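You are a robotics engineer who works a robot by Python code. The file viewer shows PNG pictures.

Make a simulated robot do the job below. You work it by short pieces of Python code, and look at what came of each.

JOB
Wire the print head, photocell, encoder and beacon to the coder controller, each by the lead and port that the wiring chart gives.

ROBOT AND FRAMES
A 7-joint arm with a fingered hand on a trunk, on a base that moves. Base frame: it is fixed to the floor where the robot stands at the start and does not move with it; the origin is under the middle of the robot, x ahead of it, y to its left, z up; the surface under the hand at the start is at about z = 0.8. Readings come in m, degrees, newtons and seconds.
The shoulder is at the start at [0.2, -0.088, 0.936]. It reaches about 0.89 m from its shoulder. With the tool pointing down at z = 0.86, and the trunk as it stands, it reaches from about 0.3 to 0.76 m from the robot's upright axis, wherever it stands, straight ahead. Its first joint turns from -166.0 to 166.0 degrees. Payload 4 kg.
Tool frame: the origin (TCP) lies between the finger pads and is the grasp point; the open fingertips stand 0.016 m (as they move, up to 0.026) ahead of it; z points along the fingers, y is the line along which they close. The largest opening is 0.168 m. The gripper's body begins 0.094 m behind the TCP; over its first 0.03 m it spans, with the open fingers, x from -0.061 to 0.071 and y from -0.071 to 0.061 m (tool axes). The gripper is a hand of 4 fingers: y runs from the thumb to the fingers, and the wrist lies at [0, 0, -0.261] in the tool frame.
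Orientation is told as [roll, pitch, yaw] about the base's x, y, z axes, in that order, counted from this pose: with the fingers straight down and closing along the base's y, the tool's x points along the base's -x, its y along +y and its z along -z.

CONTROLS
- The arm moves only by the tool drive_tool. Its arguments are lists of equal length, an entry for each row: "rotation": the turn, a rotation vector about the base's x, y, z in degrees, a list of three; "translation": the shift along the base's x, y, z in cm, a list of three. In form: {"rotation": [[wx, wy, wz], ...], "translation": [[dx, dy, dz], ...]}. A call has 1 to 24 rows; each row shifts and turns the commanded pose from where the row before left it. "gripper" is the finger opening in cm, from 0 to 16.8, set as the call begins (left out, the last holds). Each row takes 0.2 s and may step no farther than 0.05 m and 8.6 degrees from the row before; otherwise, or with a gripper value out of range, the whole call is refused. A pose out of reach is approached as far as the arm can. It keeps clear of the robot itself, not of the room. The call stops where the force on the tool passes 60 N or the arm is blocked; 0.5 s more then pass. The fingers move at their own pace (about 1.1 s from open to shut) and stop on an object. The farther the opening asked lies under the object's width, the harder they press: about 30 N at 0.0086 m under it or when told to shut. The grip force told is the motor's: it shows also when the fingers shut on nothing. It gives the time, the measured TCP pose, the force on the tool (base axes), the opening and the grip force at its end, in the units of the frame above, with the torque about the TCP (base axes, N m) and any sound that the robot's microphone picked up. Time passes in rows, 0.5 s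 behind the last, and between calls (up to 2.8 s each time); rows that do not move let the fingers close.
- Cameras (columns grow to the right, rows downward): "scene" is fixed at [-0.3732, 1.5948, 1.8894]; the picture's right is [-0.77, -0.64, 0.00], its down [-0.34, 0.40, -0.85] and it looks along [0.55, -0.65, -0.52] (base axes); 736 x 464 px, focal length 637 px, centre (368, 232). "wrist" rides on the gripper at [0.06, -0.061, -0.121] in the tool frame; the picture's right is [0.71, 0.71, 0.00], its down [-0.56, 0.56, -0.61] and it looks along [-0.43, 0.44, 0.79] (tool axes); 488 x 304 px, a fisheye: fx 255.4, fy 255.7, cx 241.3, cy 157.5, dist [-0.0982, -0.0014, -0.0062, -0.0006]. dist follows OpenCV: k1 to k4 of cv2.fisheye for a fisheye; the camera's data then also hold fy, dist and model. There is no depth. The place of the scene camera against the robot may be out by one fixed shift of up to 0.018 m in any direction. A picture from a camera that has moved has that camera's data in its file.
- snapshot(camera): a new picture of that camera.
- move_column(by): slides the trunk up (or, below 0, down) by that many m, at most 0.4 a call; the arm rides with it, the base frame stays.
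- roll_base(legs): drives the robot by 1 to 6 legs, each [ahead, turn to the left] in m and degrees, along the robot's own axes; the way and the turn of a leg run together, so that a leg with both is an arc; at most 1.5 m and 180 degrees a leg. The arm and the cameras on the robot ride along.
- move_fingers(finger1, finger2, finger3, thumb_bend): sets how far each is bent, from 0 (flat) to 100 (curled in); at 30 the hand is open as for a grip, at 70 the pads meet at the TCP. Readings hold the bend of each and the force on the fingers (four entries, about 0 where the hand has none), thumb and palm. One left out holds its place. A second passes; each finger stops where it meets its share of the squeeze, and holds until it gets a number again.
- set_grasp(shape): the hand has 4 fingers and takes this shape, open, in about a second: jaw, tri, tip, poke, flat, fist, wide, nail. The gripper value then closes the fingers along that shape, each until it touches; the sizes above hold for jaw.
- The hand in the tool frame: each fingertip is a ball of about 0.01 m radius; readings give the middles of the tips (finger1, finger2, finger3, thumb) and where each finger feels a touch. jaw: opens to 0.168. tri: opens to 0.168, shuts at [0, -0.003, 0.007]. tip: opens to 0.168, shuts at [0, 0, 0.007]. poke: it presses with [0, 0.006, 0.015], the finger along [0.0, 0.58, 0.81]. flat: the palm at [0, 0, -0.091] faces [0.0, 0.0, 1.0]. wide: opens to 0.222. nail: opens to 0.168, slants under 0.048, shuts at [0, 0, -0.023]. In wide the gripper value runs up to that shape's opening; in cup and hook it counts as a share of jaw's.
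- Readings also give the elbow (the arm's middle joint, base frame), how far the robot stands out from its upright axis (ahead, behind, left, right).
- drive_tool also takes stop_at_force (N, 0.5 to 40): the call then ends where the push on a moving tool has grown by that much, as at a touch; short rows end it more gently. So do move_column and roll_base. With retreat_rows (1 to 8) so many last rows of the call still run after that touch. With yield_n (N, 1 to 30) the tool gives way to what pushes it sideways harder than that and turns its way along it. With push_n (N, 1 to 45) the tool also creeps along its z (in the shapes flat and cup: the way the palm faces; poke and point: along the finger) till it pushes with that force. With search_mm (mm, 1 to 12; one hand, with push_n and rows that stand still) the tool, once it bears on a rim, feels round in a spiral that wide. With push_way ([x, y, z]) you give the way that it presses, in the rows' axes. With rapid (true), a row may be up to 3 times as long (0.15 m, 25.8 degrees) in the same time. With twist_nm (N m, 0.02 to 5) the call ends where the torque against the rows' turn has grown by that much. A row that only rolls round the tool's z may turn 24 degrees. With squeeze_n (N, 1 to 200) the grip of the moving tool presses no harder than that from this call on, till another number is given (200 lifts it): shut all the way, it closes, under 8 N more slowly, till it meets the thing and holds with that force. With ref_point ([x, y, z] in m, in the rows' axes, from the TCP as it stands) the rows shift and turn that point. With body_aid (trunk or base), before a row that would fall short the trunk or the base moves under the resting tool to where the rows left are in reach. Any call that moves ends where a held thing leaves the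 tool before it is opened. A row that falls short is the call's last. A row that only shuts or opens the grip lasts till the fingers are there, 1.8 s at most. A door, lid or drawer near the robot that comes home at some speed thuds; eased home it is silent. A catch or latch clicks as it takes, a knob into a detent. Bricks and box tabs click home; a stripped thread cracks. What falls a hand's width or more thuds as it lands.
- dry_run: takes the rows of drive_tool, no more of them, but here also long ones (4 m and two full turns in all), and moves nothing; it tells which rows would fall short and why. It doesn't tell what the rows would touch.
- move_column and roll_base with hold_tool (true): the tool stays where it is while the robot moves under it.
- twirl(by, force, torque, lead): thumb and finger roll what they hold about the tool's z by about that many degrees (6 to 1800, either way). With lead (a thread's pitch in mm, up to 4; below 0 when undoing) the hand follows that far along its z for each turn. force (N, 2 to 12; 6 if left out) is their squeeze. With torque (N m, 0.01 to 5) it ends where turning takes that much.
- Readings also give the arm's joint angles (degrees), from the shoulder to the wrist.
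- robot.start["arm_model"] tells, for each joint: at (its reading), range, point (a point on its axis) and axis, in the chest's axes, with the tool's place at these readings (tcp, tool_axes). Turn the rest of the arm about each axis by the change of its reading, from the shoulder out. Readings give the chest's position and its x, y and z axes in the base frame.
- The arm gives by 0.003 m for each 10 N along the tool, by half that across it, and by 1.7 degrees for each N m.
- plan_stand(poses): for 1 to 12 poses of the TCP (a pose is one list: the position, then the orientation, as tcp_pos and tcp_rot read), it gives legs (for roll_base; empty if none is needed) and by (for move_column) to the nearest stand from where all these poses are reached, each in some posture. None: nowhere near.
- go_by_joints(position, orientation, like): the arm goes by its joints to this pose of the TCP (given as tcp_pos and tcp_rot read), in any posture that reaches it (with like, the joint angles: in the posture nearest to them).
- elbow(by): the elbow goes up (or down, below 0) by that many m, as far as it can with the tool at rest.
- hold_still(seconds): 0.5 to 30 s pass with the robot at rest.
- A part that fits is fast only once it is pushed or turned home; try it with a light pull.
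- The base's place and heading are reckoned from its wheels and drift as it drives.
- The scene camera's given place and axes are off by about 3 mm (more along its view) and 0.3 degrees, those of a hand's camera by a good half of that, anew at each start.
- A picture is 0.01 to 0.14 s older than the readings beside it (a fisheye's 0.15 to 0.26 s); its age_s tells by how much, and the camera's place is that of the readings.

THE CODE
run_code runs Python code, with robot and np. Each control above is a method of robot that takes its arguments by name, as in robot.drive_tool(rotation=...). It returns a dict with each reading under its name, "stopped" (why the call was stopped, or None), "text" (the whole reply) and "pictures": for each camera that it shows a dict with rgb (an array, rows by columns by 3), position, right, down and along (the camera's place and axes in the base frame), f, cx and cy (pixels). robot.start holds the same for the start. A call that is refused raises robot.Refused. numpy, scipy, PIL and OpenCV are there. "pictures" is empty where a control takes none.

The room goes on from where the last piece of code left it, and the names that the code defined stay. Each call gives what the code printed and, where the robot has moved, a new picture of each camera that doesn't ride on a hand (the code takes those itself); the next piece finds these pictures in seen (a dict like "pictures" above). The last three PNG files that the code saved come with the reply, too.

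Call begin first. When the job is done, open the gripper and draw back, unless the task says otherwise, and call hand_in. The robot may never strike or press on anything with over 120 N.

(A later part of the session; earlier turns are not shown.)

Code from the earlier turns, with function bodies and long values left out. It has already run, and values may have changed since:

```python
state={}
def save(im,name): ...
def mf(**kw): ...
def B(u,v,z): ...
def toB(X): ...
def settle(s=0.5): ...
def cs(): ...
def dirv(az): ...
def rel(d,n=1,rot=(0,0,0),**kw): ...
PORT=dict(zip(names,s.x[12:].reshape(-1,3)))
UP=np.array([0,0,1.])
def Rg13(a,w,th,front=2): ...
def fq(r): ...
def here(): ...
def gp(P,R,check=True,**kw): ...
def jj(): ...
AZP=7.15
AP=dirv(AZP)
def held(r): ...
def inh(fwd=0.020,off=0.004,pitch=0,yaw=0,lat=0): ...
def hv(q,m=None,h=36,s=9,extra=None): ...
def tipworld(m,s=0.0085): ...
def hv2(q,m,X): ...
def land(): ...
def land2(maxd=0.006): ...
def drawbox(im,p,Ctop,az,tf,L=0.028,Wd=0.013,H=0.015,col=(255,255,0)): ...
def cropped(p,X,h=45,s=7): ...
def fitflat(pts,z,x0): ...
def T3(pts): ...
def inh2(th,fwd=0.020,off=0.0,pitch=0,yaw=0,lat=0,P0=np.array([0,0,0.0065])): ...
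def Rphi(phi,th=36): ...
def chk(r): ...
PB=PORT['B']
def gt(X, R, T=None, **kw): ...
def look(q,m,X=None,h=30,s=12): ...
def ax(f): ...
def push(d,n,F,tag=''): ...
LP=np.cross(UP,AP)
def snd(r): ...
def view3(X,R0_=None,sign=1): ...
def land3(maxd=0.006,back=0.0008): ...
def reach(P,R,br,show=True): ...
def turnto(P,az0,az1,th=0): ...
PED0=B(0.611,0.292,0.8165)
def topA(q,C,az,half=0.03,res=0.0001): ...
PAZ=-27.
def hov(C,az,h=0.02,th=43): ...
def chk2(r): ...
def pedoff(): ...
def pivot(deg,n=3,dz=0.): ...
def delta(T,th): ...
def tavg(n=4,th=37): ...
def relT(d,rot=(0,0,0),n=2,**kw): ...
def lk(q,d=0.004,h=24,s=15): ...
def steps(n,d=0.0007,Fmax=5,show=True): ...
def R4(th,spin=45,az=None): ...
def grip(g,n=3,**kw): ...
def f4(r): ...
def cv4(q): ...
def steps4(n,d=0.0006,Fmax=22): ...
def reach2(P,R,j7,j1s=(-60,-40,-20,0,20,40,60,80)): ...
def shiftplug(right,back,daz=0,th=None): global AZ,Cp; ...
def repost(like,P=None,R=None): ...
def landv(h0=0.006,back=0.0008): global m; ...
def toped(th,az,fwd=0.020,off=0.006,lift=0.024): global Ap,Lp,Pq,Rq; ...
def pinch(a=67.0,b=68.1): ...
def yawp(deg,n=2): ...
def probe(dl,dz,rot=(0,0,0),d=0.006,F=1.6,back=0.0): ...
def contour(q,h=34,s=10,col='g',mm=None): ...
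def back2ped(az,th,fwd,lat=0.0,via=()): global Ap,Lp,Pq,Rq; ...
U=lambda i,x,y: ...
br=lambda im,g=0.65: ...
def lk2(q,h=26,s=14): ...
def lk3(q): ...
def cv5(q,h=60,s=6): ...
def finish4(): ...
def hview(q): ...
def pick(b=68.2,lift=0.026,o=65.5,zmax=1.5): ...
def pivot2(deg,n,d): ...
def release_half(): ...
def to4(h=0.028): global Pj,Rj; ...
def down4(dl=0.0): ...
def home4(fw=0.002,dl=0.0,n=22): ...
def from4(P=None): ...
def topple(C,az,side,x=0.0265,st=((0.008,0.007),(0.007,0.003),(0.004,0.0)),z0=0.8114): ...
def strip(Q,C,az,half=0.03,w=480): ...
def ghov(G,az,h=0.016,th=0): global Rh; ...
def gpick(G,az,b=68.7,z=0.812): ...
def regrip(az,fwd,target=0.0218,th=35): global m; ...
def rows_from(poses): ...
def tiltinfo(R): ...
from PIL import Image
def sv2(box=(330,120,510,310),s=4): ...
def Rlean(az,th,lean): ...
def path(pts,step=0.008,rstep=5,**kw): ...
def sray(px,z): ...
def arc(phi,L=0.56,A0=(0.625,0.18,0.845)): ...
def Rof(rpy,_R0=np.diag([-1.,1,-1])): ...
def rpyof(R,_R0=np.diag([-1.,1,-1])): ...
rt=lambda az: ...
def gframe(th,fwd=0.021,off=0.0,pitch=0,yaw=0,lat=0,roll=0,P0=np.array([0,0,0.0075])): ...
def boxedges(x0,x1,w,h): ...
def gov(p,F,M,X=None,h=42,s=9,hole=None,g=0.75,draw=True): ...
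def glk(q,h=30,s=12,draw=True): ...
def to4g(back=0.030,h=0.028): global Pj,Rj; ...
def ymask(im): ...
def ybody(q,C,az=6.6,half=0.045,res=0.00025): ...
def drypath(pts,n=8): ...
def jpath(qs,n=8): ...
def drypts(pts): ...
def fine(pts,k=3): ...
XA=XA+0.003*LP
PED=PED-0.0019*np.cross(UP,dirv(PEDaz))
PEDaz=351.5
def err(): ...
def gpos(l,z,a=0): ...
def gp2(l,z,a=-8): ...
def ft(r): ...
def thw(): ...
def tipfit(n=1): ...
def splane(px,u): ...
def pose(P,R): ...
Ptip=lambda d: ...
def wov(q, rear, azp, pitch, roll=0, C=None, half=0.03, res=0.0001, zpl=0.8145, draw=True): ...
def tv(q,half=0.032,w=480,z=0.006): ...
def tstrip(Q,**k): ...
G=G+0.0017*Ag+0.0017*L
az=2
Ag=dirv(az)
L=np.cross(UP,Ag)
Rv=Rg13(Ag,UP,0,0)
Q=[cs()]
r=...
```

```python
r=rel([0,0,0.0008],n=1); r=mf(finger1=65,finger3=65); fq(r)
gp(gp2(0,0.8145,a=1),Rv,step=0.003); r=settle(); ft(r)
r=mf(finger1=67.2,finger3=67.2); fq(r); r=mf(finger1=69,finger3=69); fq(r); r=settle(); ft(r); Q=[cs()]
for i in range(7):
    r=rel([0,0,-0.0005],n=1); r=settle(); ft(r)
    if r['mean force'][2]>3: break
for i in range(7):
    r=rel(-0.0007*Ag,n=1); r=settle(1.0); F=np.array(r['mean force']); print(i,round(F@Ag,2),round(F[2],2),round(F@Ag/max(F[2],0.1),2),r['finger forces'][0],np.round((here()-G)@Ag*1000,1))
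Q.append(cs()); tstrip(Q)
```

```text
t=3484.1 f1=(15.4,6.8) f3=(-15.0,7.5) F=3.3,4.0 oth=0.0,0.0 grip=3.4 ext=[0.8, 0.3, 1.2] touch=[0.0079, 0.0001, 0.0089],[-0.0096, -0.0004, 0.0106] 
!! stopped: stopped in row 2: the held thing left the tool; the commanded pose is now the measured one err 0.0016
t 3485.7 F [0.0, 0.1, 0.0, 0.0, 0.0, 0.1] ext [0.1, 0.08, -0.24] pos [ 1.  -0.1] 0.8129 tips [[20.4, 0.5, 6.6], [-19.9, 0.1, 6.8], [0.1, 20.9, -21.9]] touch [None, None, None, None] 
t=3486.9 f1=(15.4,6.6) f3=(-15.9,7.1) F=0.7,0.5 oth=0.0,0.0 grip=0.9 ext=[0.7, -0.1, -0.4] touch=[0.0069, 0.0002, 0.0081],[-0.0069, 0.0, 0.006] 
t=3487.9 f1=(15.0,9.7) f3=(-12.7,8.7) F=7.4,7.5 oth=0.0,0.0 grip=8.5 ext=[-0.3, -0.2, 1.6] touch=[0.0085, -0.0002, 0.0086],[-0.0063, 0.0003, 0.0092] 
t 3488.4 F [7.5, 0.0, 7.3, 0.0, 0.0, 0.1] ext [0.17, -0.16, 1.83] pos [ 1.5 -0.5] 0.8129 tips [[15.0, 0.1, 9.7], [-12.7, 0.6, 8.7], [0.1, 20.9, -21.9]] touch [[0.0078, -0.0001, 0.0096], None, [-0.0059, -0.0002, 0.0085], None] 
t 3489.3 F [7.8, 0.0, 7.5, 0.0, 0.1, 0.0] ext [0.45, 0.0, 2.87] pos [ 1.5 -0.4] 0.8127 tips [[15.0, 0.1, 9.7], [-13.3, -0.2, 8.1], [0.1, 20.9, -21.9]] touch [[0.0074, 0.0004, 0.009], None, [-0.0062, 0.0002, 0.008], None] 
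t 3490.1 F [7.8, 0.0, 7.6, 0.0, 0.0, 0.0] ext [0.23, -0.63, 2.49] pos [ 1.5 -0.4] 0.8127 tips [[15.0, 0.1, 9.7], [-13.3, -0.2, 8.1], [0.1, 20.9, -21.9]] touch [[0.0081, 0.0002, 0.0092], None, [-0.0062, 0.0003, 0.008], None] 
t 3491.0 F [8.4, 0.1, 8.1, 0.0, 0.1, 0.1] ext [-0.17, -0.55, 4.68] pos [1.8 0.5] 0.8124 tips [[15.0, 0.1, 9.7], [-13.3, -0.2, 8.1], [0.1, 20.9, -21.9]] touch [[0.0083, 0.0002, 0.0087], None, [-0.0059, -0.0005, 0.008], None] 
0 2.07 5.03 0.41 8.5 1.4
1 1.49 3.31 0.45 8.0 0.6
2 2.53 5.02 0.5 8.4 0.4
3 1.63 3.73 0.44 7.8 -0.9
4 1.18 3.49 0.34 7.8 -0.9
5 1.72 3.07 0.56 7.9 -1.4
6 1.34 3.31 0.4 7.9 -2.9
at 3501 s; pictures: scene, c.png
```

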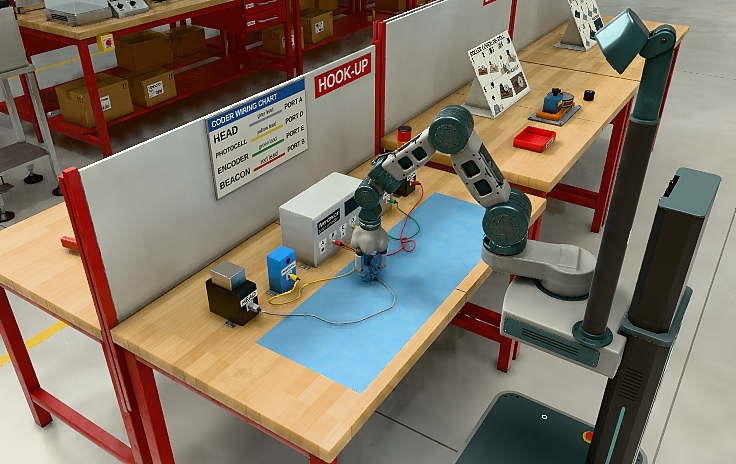

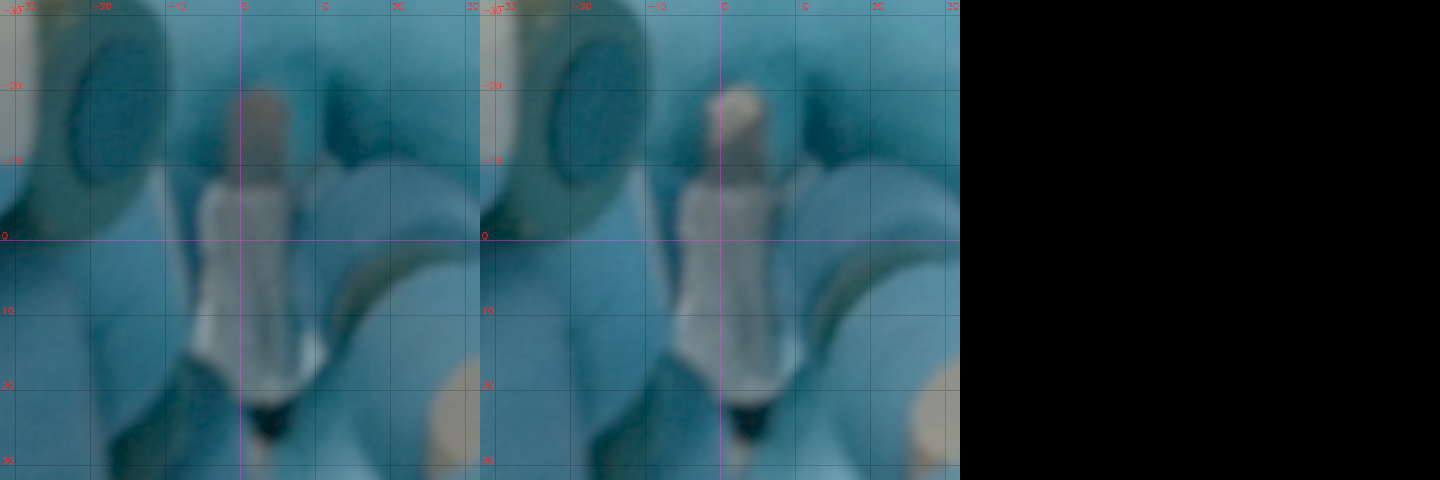

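```python
r=rel([0,0,0.001],n=1); r=mf(finger1=63,finger3=63); fq(r); r=rel([0,0,0.04],n=4); r=settle()
p=robot.snapshot(camera='scene')['pictures']['scene']
def bp(p,u,v,z):
    d=np.array(p['along'])+np.array(p['right'])*(u-p['cx'])/p['f']+np.array(p['down'])*(v-p['cy'])/p['f']
    o=np.array(p['position']); return o+d*(z-o[2])/d[2]
pts=[(258,309,0.835),(275,314,0.81),(292,314,0.803),(310,315,0.803),(335,321,0.803),(360,317,0.803),(385,304,0.803),(394,296,0.803),(386,285,0.803),(376,279,0.806)]
X=np.array([bp(p,*t) for t in pts]); print([toB(x) for x in X]); print('len',np.linalg.norm(np.diff(X,axis=0),axis=1).sum())
print('corner',toB(bp(p,333,460,0.8)), 'mat corners',toB(bp(p,256,342,0.8)),toB(bp(p,360,392,0.8)))
save(np.array(Image.fromarray(p['rgb']).crop((190,190,420,464)).resize((920,1096),Image.LANCZOS)),'c.png')
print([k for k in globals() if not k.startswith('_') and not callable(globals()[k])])
```

```text
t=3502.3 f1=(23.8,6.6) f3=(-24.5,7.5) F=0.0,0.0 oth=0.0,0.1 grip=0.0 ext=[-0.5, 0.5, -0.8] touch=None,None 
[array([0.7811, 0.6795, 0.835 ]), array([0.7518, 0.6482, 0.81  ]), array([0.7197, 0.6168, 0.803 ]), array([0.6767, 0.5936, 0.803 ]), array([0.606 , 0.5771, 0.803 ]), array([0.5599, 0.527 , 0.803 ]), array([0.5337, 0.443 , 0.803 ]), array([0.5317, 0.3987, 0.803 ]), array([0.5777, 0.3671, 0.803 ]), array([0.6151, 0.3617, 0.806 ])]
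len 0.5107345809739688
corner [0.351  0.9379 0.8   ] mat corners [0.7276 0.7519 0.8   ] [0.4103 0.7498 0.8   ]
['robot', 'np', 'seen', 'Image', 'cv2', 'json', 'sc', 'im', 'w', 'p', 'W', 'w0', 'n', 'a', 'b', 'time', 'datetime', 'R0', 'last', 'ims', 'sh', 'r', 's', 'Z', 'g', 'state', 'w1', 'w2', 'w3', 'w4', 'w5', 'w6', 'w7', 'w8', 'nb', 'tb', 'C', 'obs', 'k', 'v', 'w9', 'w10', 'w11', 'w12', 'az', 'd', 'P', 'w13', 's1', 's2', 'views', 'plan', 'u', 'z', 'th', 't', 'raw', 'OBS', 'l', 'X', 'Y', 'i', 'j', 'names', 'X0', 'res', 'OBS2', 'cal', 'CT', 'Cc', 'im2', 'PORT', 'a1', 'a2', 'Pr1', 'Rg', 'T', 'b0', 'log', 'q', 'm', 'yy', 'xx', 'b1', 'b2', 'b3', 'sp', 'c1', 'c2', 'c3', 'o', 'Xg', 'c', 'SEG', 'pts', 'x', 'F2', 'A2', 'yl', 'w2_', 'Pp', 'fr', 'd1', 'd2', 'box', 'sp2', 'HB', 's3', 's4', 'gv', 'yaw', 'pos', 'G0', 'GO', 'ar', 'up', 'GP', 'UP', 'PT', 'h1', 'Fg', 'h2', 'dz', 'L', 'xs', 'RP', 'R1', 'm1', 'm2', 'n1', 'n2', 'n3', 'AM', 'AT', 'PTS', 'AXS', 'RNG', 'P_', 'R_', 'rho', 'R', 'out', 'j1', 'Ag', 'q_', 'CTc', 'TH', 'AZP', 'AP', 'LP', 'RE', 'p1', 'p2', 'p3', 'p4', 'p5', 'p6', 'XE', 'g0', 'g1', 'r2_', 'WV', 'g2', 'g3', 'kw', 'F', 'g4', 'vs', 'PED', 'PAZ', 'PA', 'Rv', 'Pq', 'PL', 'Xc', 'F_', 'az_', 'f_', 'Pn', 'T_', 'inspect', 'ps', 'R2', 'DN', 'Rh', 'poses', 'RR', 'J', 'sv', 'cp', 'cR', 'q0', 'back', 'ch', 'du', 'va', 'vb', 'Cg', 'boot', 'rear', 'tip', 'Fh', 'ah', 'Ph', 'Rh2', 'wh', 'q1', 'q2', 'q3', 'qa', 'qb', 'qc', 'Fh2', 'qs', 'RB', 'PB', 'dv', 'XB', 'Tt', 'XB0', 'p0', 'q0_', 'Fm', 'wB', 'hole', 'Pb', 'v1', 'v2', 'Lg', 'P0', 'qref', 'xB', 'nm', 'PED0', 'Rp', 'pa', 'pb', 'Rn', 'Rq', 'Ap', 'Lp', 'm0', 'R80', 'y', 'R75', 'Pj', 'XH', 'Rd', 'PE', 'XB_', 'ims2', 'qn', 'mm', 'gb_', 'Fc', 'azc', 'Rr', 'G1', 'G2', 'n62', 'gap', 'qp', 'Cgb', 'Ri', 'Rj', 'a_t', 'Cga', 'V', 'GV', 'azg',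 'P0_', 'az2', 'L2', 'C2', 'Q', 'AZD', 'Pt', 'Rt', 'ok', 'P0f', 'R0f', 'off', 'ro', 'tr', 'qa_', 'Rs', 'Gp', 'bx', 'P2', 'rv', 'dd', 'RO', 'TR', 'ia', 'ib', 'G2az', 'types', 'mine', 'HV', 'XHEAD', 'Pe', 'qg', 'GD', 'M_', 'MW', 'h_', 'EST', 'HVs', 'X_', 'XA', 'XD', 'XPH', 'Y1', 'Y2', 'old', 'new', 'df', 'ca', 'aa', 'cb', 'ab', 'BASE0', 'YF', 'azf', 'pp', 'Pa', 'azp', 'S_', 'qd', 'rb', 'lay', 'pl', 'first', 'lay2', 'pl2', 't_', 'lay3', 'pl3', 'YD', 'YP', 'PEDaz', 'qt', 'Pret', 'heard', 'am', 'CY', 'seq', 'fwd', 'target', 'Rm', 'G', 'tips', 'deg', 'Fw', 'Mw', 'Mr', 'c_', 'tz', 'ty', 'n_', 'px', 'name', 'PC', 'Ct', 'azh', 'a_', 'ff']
at 3504 s; pictures: scene, c.png
```

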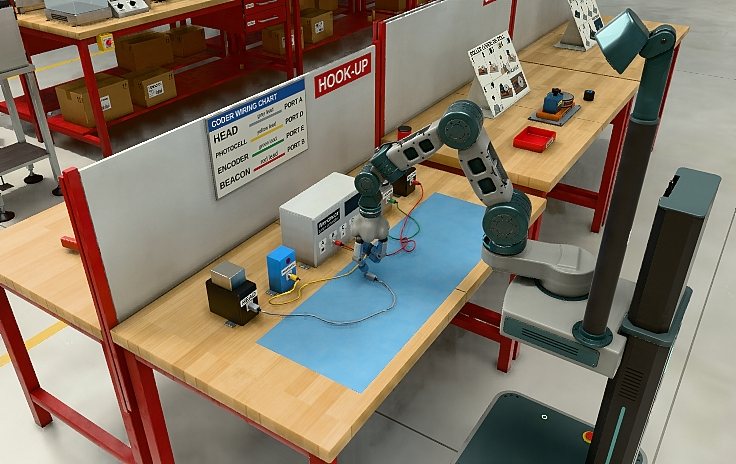

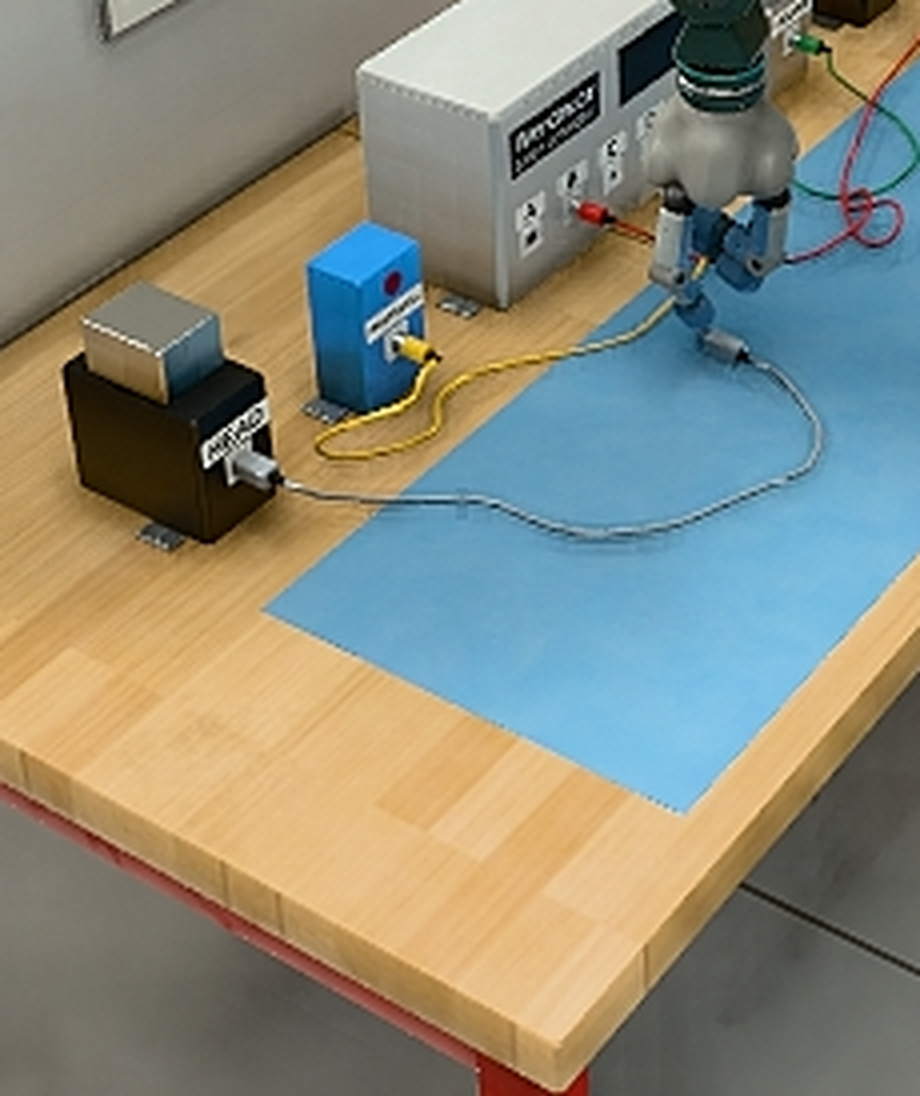

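```python
print('PED',toB(PED),PAZ,'PED0',toB(PED0),PEDaz,'XA',toB(XA),'PB',PB, 'PORT',PORT if not isinstance(PORT,dict) else {k:toB(np.array(v)) for k,v in PORT.items()})
XR=XA-0.052*LP
Rt=Rg13(AP,UP,40,0)
gp(B(0.66,0.37,0.90),Rg13(AP,UP,20,0),step=0.02); jj()
gp(XR-0.05*AP+[0,0,0.045],Rt,step=0.02); settle(); q=cs(); jj()
save(q['rgb'],'a.png')
save(br(topA(q,XR-0.02*AP+[0,0,0.0055],AZP,0.04)),'c.png')
```

```text
PED [0.5592 0.5245 0.8165] -27.0 PED0 [0.611  0.292  0.8165] 351.5 XA [0.78   0.398  0.8487] PB [0.733  0.4293 0.8496] PORT {'HEAD': array([0.7736, 0.7096, 0.8489]), 'PHOTO': array([0.7728, 0.5506, 0.8503]), 'A': array([0.7791, 0.3937, 0.8488]), 'B': array([0.7775, 0.3423, 0.8496]), 'C': array([0.778 , 0.2904, 0.8499]), 'D': array([0.7813, 0.2384, 0.8486]), 'E': array([0.7815, 0.186 , 0.8487]), 'ENC': array([0.7806, 0.0295, 0.8488]), 'BEA': array([ 0.7821, -0.1296,  0.8494])}
J [-13.9, -4.5, 8.8, 125.6, 6.7, 26.5, -165.9] elbow [0.3109, 0.3434, 1.3234] pinchB [0.6606 0.3721 0.9004]
J [-11.4, -5.0, 14.6, 131.9, 10.4, -5.1, -166.7] elbow [0.3379, 0.3423, 1.3195] pinchB [0.7305 0.3453 0.8959]
at 3507 s; pictures: scene, a.png, c.png
```

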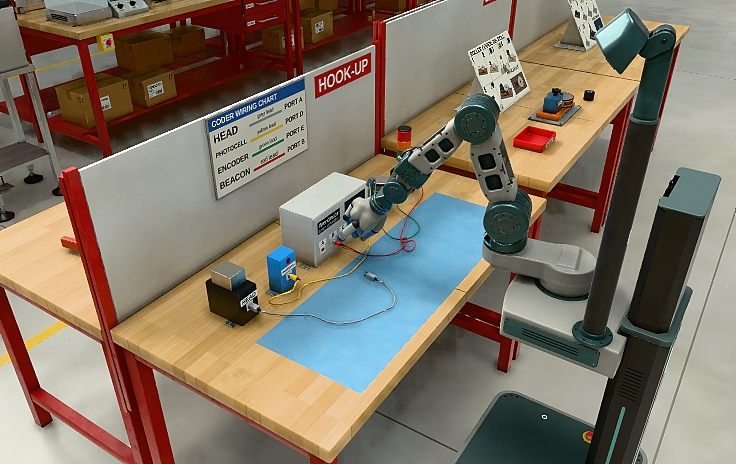

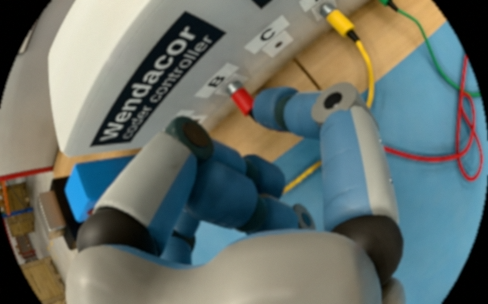

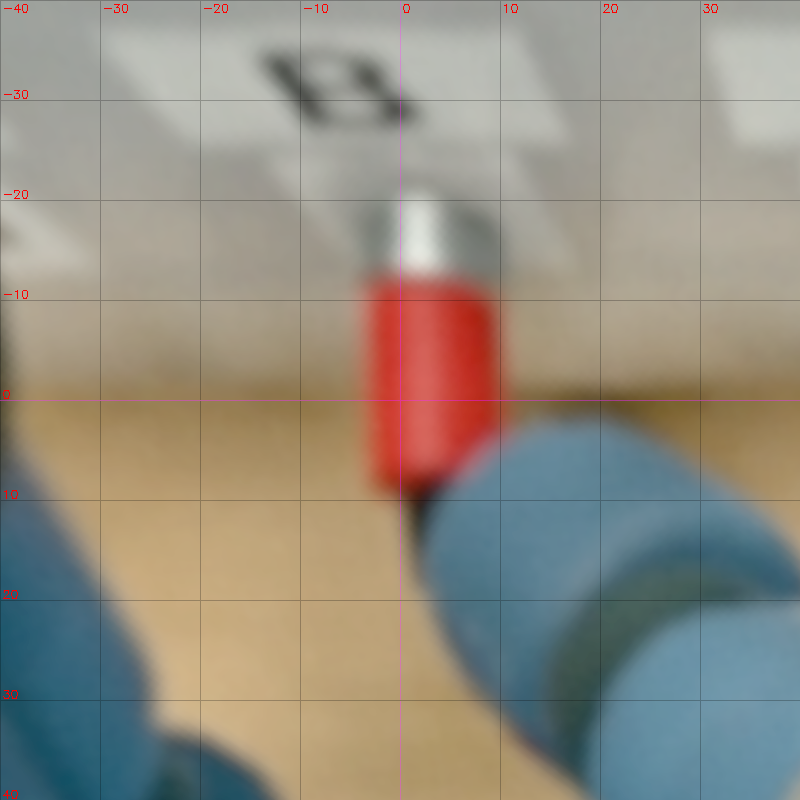

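```python
XR=XA-0.0527*LP
Rt=Rg13(AP,UP,36,0)
Pr=XR-0.0265*AP+[0,0,0.0065+0.02]
gp(Pr+[0,0,0.012]-0.005*AP,Rt,step=0.01); gp(Pr,Rt,step=0.005); settle(); q=cs(); jj(); print(ax((here()-XR)*1000))
save(br(topA(q,XR-0.02*AP+[0,0,0.0],AZP,0.035)),'a.png')
save(br(topA(q,XR-0.02*AP+[0,0,0.0065],AZP,0.035)),'b.png')
save(q['rgb'],'c.png')
```

```text
J [-9.9, -4.8, 21.8, 122.4, 8.5, 0.7, -168.3] elbow [0.3654, 0.3484, 1.3015] pinchB [0.7553 0.3465 0.8766]
[-25.17   1.48  27.92]
at 3510 s; pictures: scene, a.png, b.png, c.png
```

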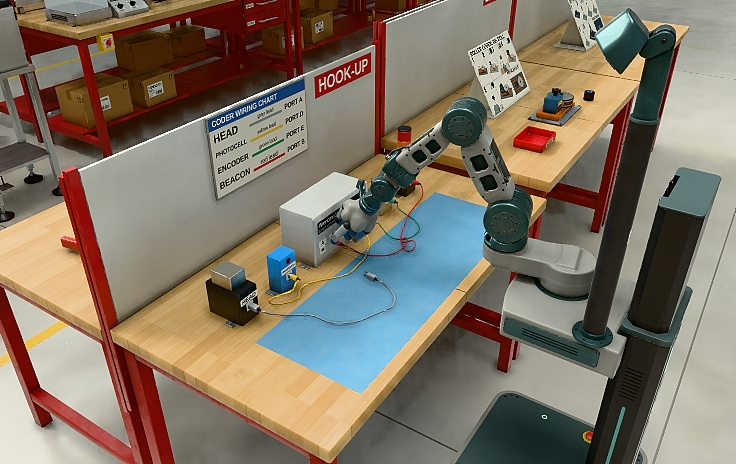

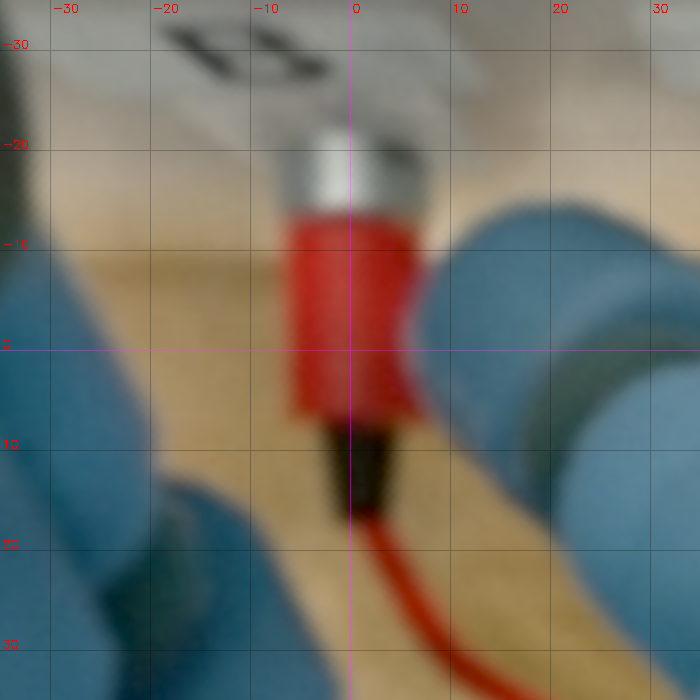

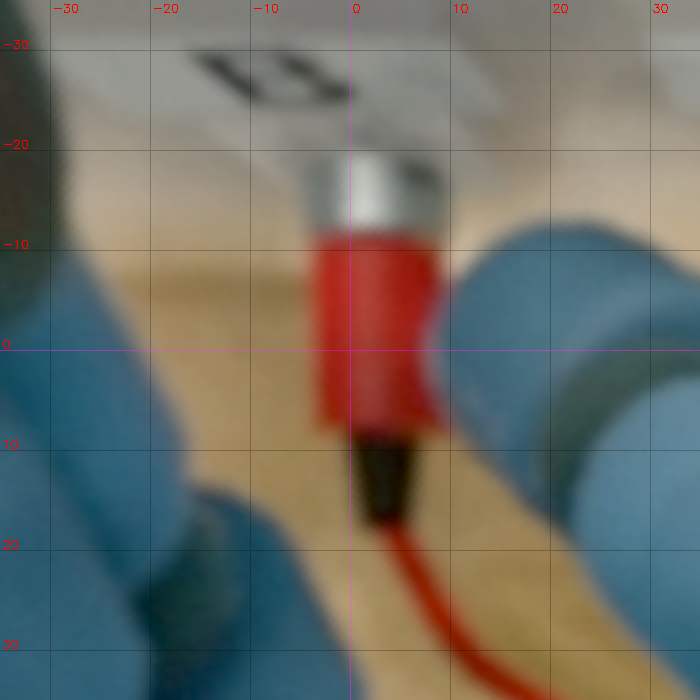

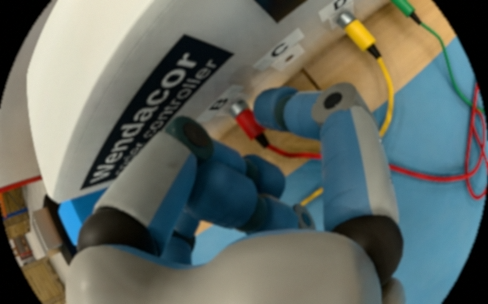

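```python
XR=XR-0.001*LP
gp(Pr-0.06*AP+[0,0,0.03],Rt,step=0.02)
gp(B(0.64,0.38,0.88),Rv,step=0.02); r=mf(finger1=53,finger3=53); r=mf(thumb_bend=74); r=mf(thumb_bend=83); r=settle(); ft(r)
gp(gp2(12,0.842,a=0),Rv,step=0.008); settle(); q=cs(); jj()
save(br(topA(q,gp2(0,0.8165,a=0),az,0.035)),'c.png')
```

```text
t 3516.0 F [0.1, 0.1, 0.1, 0.0, 0.0, 0.1] ext [-0.04, -0.09, 0.19] pos [16.2 -2.8] 0.8823 tips [[45.5, -0.2, 6.5], [-44.5, 0.6, 6.7], [0.4, 6.8, -5.5]] touch [None, None, None, None] 
J [-15.0, -2.5, 25.7, 111.0, 0.1, 43.6, -157.8] elbow [0.377, 0.3742, 1.2926] pinchB [0.6239 0.3965 0.8423]
at 3518 s; pictures: scene, c.png
```

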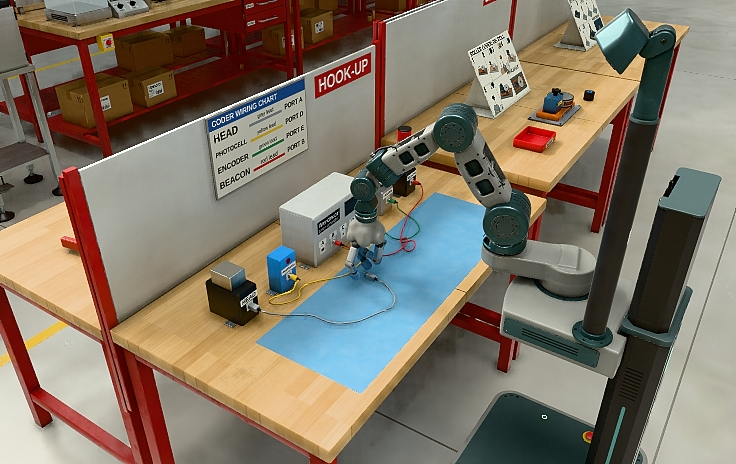

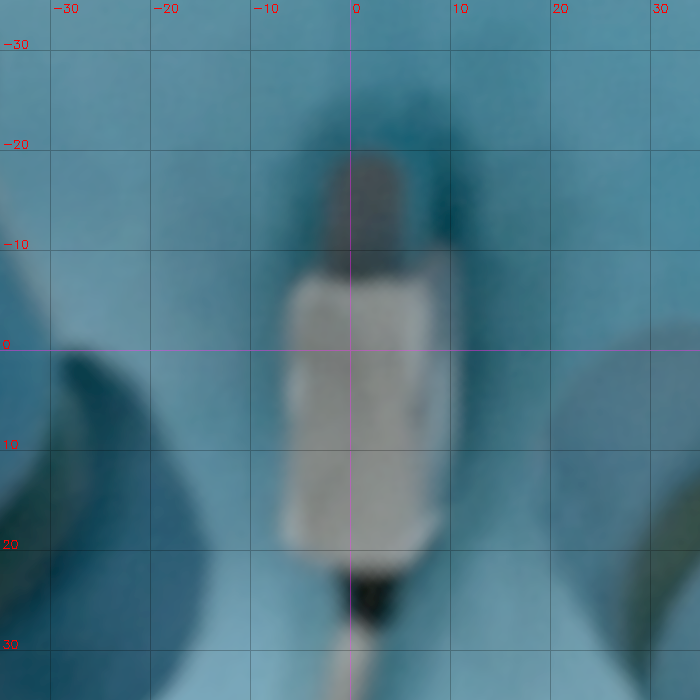

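```python
G=G-0.0073*Ag-0.0005*L; az=1; Ag=dirv(az); L=np.cross(UP,Ag); Rv=Rg13(Ag,UP,0,0); a0=2.0
gp(gp2(-22,0.836,a=a0),Rv,step=0.01)
gp(gp2(-22,0.8133,a=a0),Rv,step=0.004); r=settle(); ft(r); Q=[]
for l in (-6,4,11,14.5):
    gp(gp2(l,0.8133,a=a0),Rv,step=0.002); r=settle(); ft(r); Q.append(cs())
r=mf(finger1=64,finger3=64); r=settle(); ft(r); Q.append(cs())
tstrip(Q[2:])
```

```text
t 3521.7 F [0.0, 0.0, 0.0, 0.0, 0.0, 0.0] ext [-0.57, 0.29, 0.26] pos [  3.5 -21.5] 0.8132 tips [[45.5, -0.2, 6.5], [-44.5, 0.6, 6.7], [0.4, 6.8, -5.5]] touch [None, None, None, None] 
t 3524.3 F [0.0, 0.1, 0.0, 0.0, 0.0, 0.0] ext [-0.01, -0.34, -0.15] pos [ 0.8 -6.6] 0.8126 tips [[45.5, -0.2, 6.5], [-44.5, 0.6, 6.7], [-0.4, 8.0, -6.3]] touch [None, None, None, None] 
t 3526.4 F [0.0, 0.0, 0.0, 0.0, 0.1, 0.0] ext [-0.1, 0.33, -0.47] pos [2.3 5.8] 0.8143 tips [[45.5, -0.2, 6.5], [-44.5, 0.6, 6.7], [-0.4, 8.0, -6.3]] touch [None, None, None, None] 
t 3527.7 F [0.0, 0.0, 0.0, 0.1, 0.1, 0.0] ext [0.28, 0.14, -0.36] pos [ 3.1 10.2] 0.8137 tips [[45.5, -0.2, 6.5], [-44.5, 0.6, 6.7], [-0.4, 8.0, -6.3]] touch [None, None, None, None] 
t 3529.3 F [0.0, 0.1, 0.1, 0.0, 0.2, 0.0] ext [0.23, -0.22, 0.16] pos [ 2.4 14.1] 0.8132 tips [[45.5, -0.2, 6.5], [-44.5, 0.6, 6.7], [-0.4, 8.0, -6.3]] touch [None, None, None, None] 
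t 3530.8 F [0.0, 0.1, 0.1, 0.1, 0.1, 0.0] ext [-0.07, -0.21, 0.11] pos [ 2.4 14. ] 0.8132 tips [[23.1, 0.3, 7.3], [-22.7, -0.2, 6.7], [-0.4, 8.0, -6.3]] touch [None, None, None, None]
at 3531 s; pictures: scene, c.png
```

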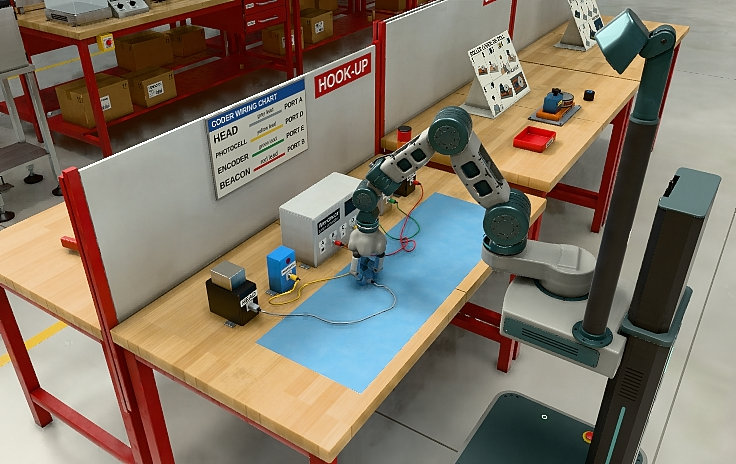

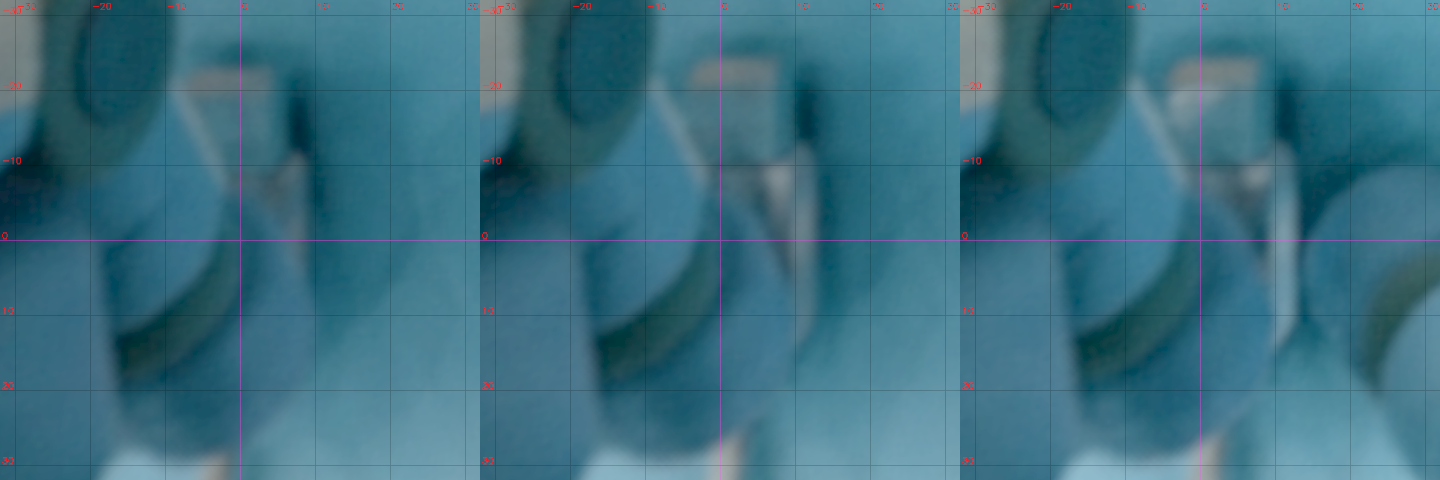

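```python
r=rel(0.0012*Ag,n=1); r=mf(finger1=65.5,finger3=65.5); r=settle(); ft(r); Q=[cs()]
for i in range(8):
    r=rel([0,0,-0.0005],n=1); r=settle(); ft(r)
    ff=r['finger forces']
    if ff[0]>0.3 or ff[2]>0.3 or ff[4]>4: break
Q.append(cs()); tstrip(Q)
```

```text
t 3532.7 F [0.1, 0.1, 0.1, 0.0, 0.0, 0.0] ext [-0.26, 0.26, 0.13] pos [ 3. 15.] 0.8127 tips [[19.3, 0.1, 6.9], [-19.9, -0.4, 6.9], [-0.4, 8.0, -6.3]] touch [None, None, None, None] 
t 3533.5 F [0.0, 0.1, 0.1, 0.0, 0.1, 0.0] ext [0.01, 0.0, -0.26] pos [ 3. 15.] 0.8127 tips [[19.3, 0.1, 6.9], [-19.9, -0.4, 6.9], [-0.4, 8.0, -6.3]] touch [None, None, None, None] 
t 3534.7 F [0.1, 0.0, 0.0, 0.0, 0.0, 0.1] ext [0.2, 0.27, -0.05] pos [ 2.3 14.9] 0.8113 tips [[19.3, 0.1, 6.9], [-19.9, -0.4, 6.9], [-0.4, 8.0, -6.3]] touch [None, None, None, None] 
t 3535.6 F [0.1, 0.0, 0.1, 0.0, 2.2, 0.1] ext [0.11, -0.6, 1.07] pos [ 2.6 15. ] 0.8109 tips [[19.3, 0.1, 6.9], [-19.9, -0.4, 6.9], [-0.6, 8.8, -6.6]] touch [None, None, None, [0.0002, 0.0119, 0.0049]] 
t 3537.0 F [0.0, 0.0, 0.1, 0.0, 2.1, 0.0] ext [-0.12, 0.24, 0.98] pos [ 2.7 13.8] 0.8107 tips [[19.3, 0.1, 6.9], [-19.9, -0.4, 6.9], [0.2, 8.9, -5.0]] touch [None, None, None, [-0.0003, 0.012, 0.003]] 
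t 3538.5 F [0.1, 0.0, 0.1, 0.0, 3.3, 0.1] ext [0.05, -0.15, 1.96] pos [ 2.3 13.7] 0.8107 tips [[19.3, 0.1, 6.9], [-19.9, -0.4, 6.9], [0.6, 9.1, -6.9]] touch [None, None, None, [0.0003, 0.0121, 0.0048]] 
t 3539.9 F [0.1, 0.0, 0.1, 0.1, 2.8, 0.0] ext [-0.16, 0.16, 1.33] pos [ 2.2 14.2] 0.8105 tips [[19.3, 0.1, 6.9], [-19.9, -0.4, 6.9], [0.3, 9.8, -5.4]] touch [None, None, None, [-0.0004, 0.0124, 0.0036]] 
t 3541.4 F [0.1, 0.0, 0.0, 0.0, 5.1, 0.0] ext [-0.15, 0.1, 4.79] pos [ 3.2 14.2] 0.8101 tips [[19.7, 0.1, 6.4], [-19.0, 0.6, 7.7], [0.2, 9.0, -4.8]] touch [None, None, None, [0.0002, 0.0115, 0.0041]]
at 3541 s; pictures: scene, c.png
```

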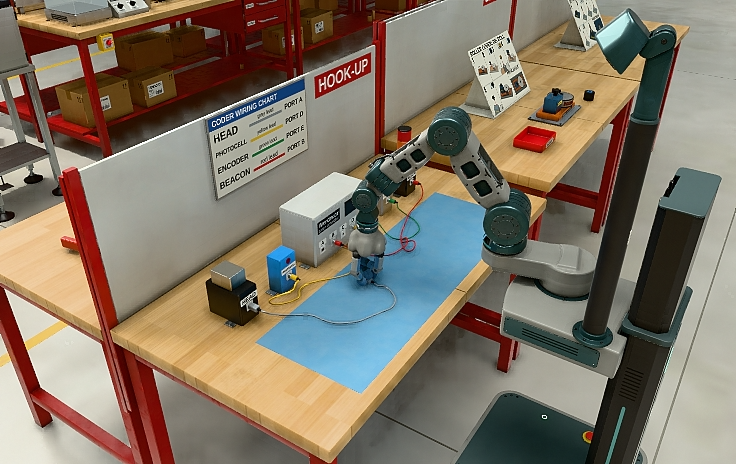

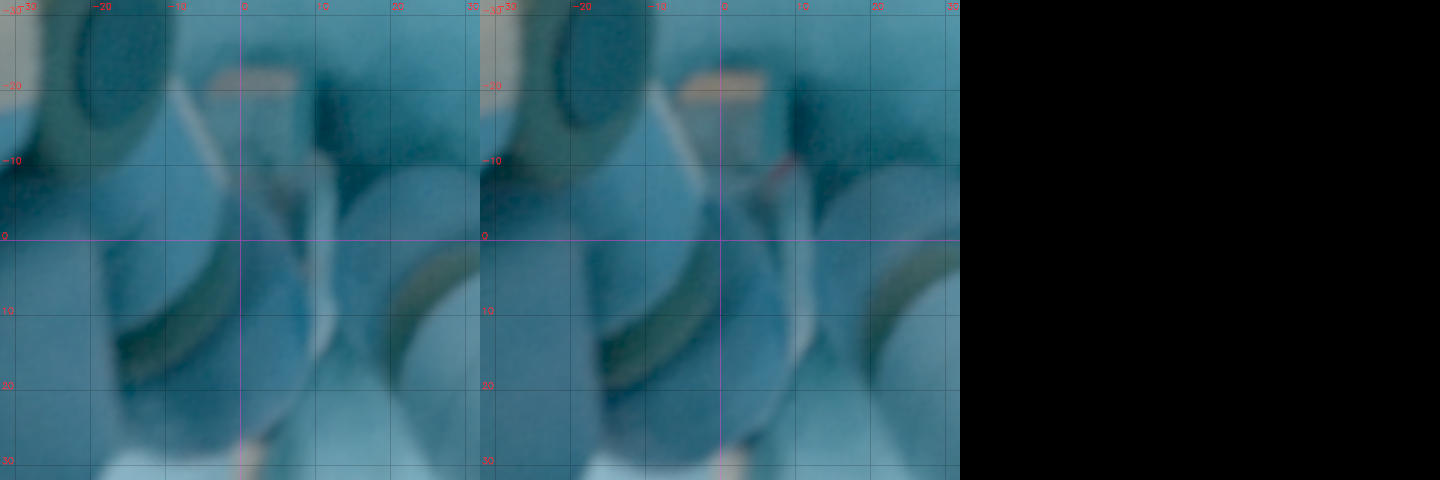

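```python
r=rel([0,0,0.0012],n=2); r=settle(); ft(r); Q=[cs()]
r=mf(finger1=66.6,finger3=66.6); fq(r); r=settle(); ft(r); Q.append(cs())
tstrip(Q)
```

```text
t 3542.9 F [0.0, 0.0, 0.1, 0.0, 2.5, 0.0] ext [-0.26, -0.16, 2.06] pos [ 4.1 14.2] 0.8111 tips [[19.9, -0.9, 5.3], [-20.2, -0.1, 7.1], [0.1, 9.0, -6.5]] touch [None, None, None, [0.0003, 0.0127, 0.0051]] 
t=3544.2 f1=(18.7,6.5) f3=(-17.4,6.9) F=0.0,0.3 oth=0.0,1.6 grip=0.6 ext=[0.1, -0.3, 2.1] touch=None,None 
t 3544.7 F [0.0, 0.1, 0.2, 0.0, 0.5, 0.0] ext [0.34, 0.26, 1.32] pos [ 3.6 13.3] 0.8103 tips [[18.7, -0.1, 6.5], [-17.4, 0.1, 6.9], [0.3, 10.8, -8.1]] touch [None, None, None, [-0.0001, 0.0132, 0.0043]]
at 3545 s; pictures: scene, c.png
```

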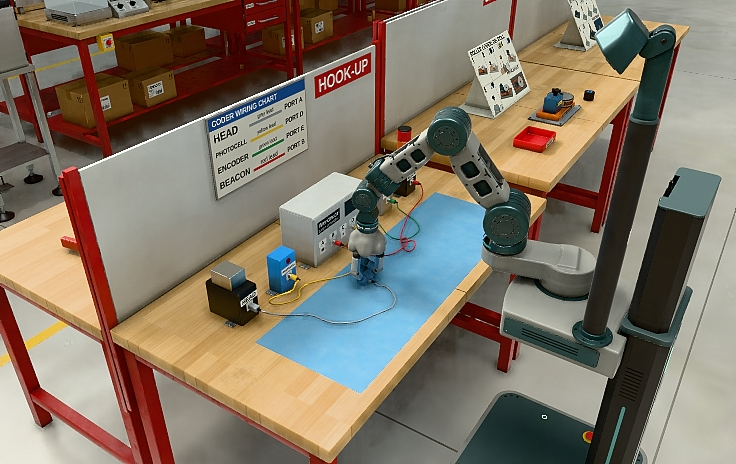

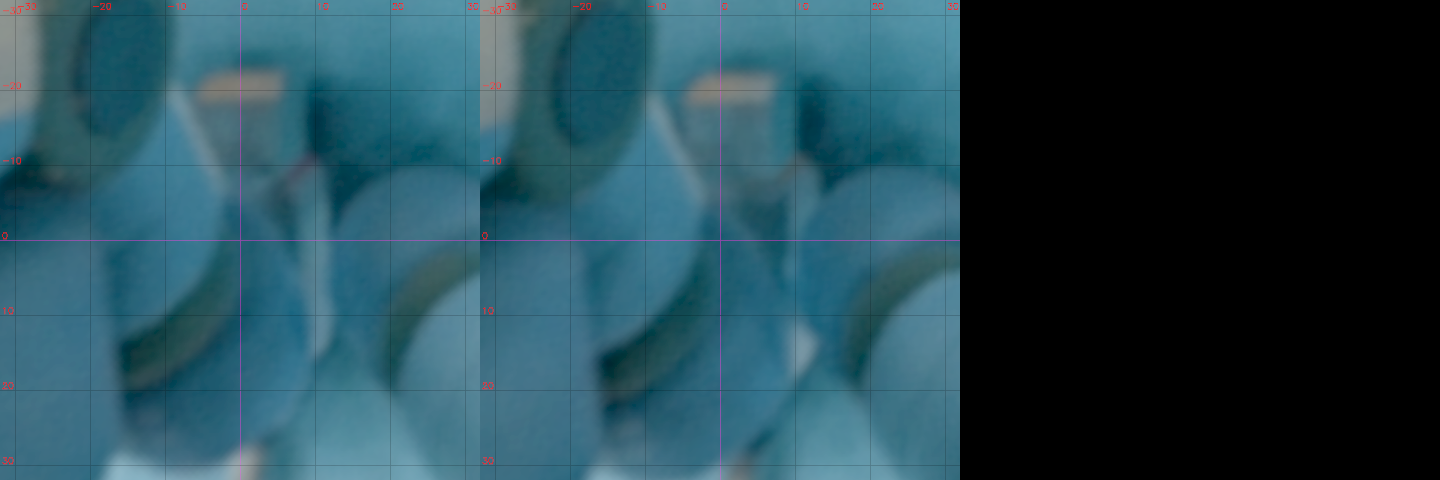

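```python
r=mf(finger1=67.5,finger3=67.5); fq(r); r=settle(); ft(r); Q=[cs()]; r=settle(); ft(r)
tstrip(Q)
```

```text
t=3545.9 f1=(14.9,7.0) f3=(-17.7,7.2) F=5.3,3.3 oth=0.1,0.3 grip=4.8 ext=[-1.0, -0.5, 3.0] touch=[0.0104, -0.0002, 0.0106],[-0.0089, 0.0, 0.0075] 
t 3546.4 F [5.2, 0.0, 3.0, 0.1, 0.5, 0.0] ext [-0.06, -0.73, 2.17] pos [ 3.1 13.4] 0.8116 tips [[14.9, 0.6, 7.0], [-17.6, -0.8, 5.4], [-0.1, 9.2, -6.8]] touch [[0.0105, -0.0005, 0.0097], None, [-0.0094, 0.0001, 0.007], [-0.0056, 0.0114, 0.0037]] 
t 3546.9 F [5.2, 0.0, 3.2, 0.0, 0.5, 0.1] ext [-0.11, -1.13, 2.07] pos [ 2.1 13.6] 0.8106 tips [[14.9, 0.6, 7.0], [-17.6, -0.8, 5.4], [-0.1, 9.2, -6.8]] touch [[0.01, -0.0003, 0.01], None, [-0.009, 0.0006, 0.0071], [-0.0053, 0.0116, 0.0031]]
at 3547 s; pictures: scene, c.png
```

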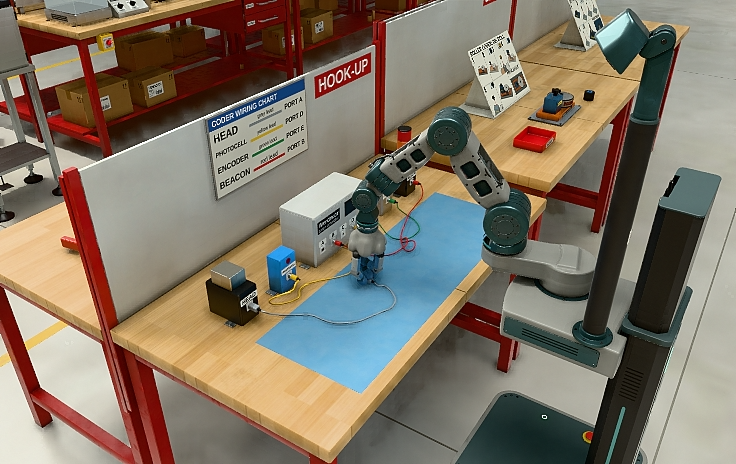

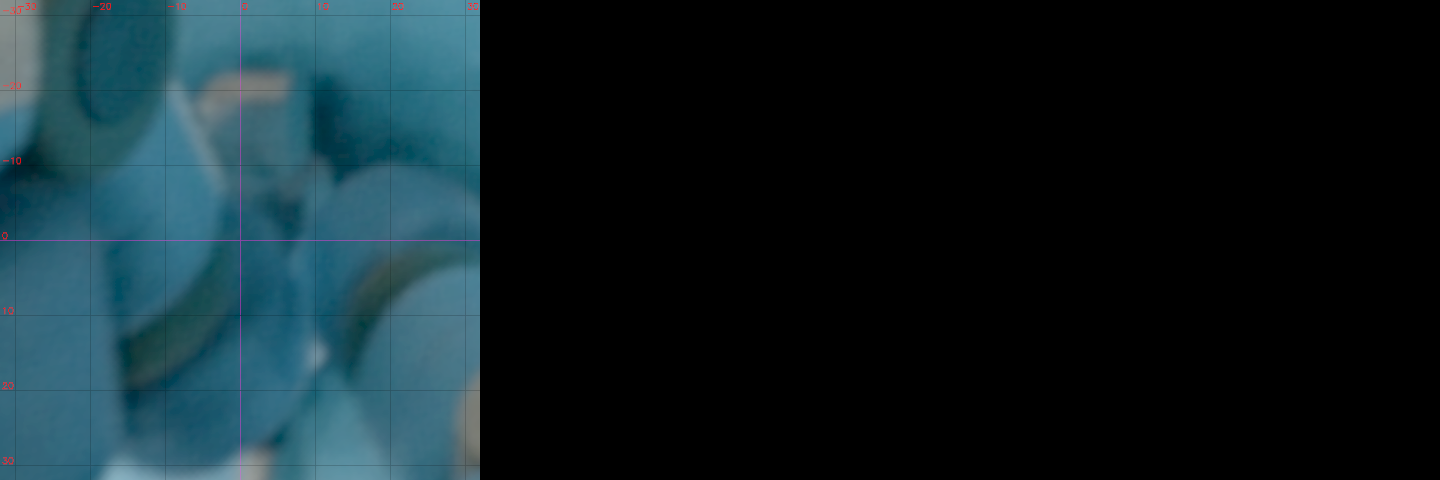

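```python
r=rel([0,0,0.0015],n=2); r=settle(); ft(r); Q=[cs()]
r=rel([0,0,0.0015],n=2); r=settle(); ft(r); Q.append(cs()); chk2(r)
r=mf(thumb_bend=100); fq(r); r=settle(1.0); ft(r); Q.append(cs())
tstrip(Q)
```

```text
t 3548.3 F [0.8, 0.1, 0.6, 0.1, 0.4, 0.0] ext [-0.41, -0.14, 0.78] pos [ 3.  14.9] 0.8122 tips [[16.4, 0.5, 7.5], [-19.1, -0.3, 7.3], [-0.1, 7.9, -5.9]] touch [[0.0064, -0.0002, 0.0085], None, [-0.0098, -0.0001, 0.007], None] 
t 3549.7 F [2.2, 0.1, 2.2, 0.0, 0.2, 0.1] ext [-0.07, -0.05, 0.32] pos [ 3.2 14.3] 0.8133 tips [[15.2, -0.3, 7.1], [-16.4, 0.4, 6.9], [-0.1, 7.9, -5.9]] touch [[0.0079, -0.0003, 0.0072], None, [-0.0095, 0.0005, 0.0073], None] 
t=3549.7 f1=(15.2,7.1) f3=(-16.4,6.9) F=2.2,2.2 oth=0.1,0.2 grip=2.3 ext=[-0.2, -0.6, 0.0] touch=[0.0079, -0.0003, 0.0072],[-0.0095, 0.0005, 0.0073] 
t=3550.6 f1=(15.2,7.1) f3=(-15.7,6.6) F=2.7,2.8 oth=0.1,0.0 grip=3.3 ext=[-0.9, -0.6, 0.5] touch=[0.0085, 0.0001, 0.0068],[-0.0081, 0.0004, 0.0065] 
t 3551.6 F [3.2, 0.1, 3.2, 0.0, 0.0, 0.0] ext [0.34, -0.03, -0.09] pos [ 3.3 14.3] 0.8132 tips [[15.2, -0.3, 7.1], [-16.3, -0.1, 6.5], [0.1, 21.3, -22.1]] touch [[0.0081, 0.0001, 0.0061], None, [-0.0091, 0.0001, 0.0076], None]
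at 3552 s; pictures: scene, c.png
```

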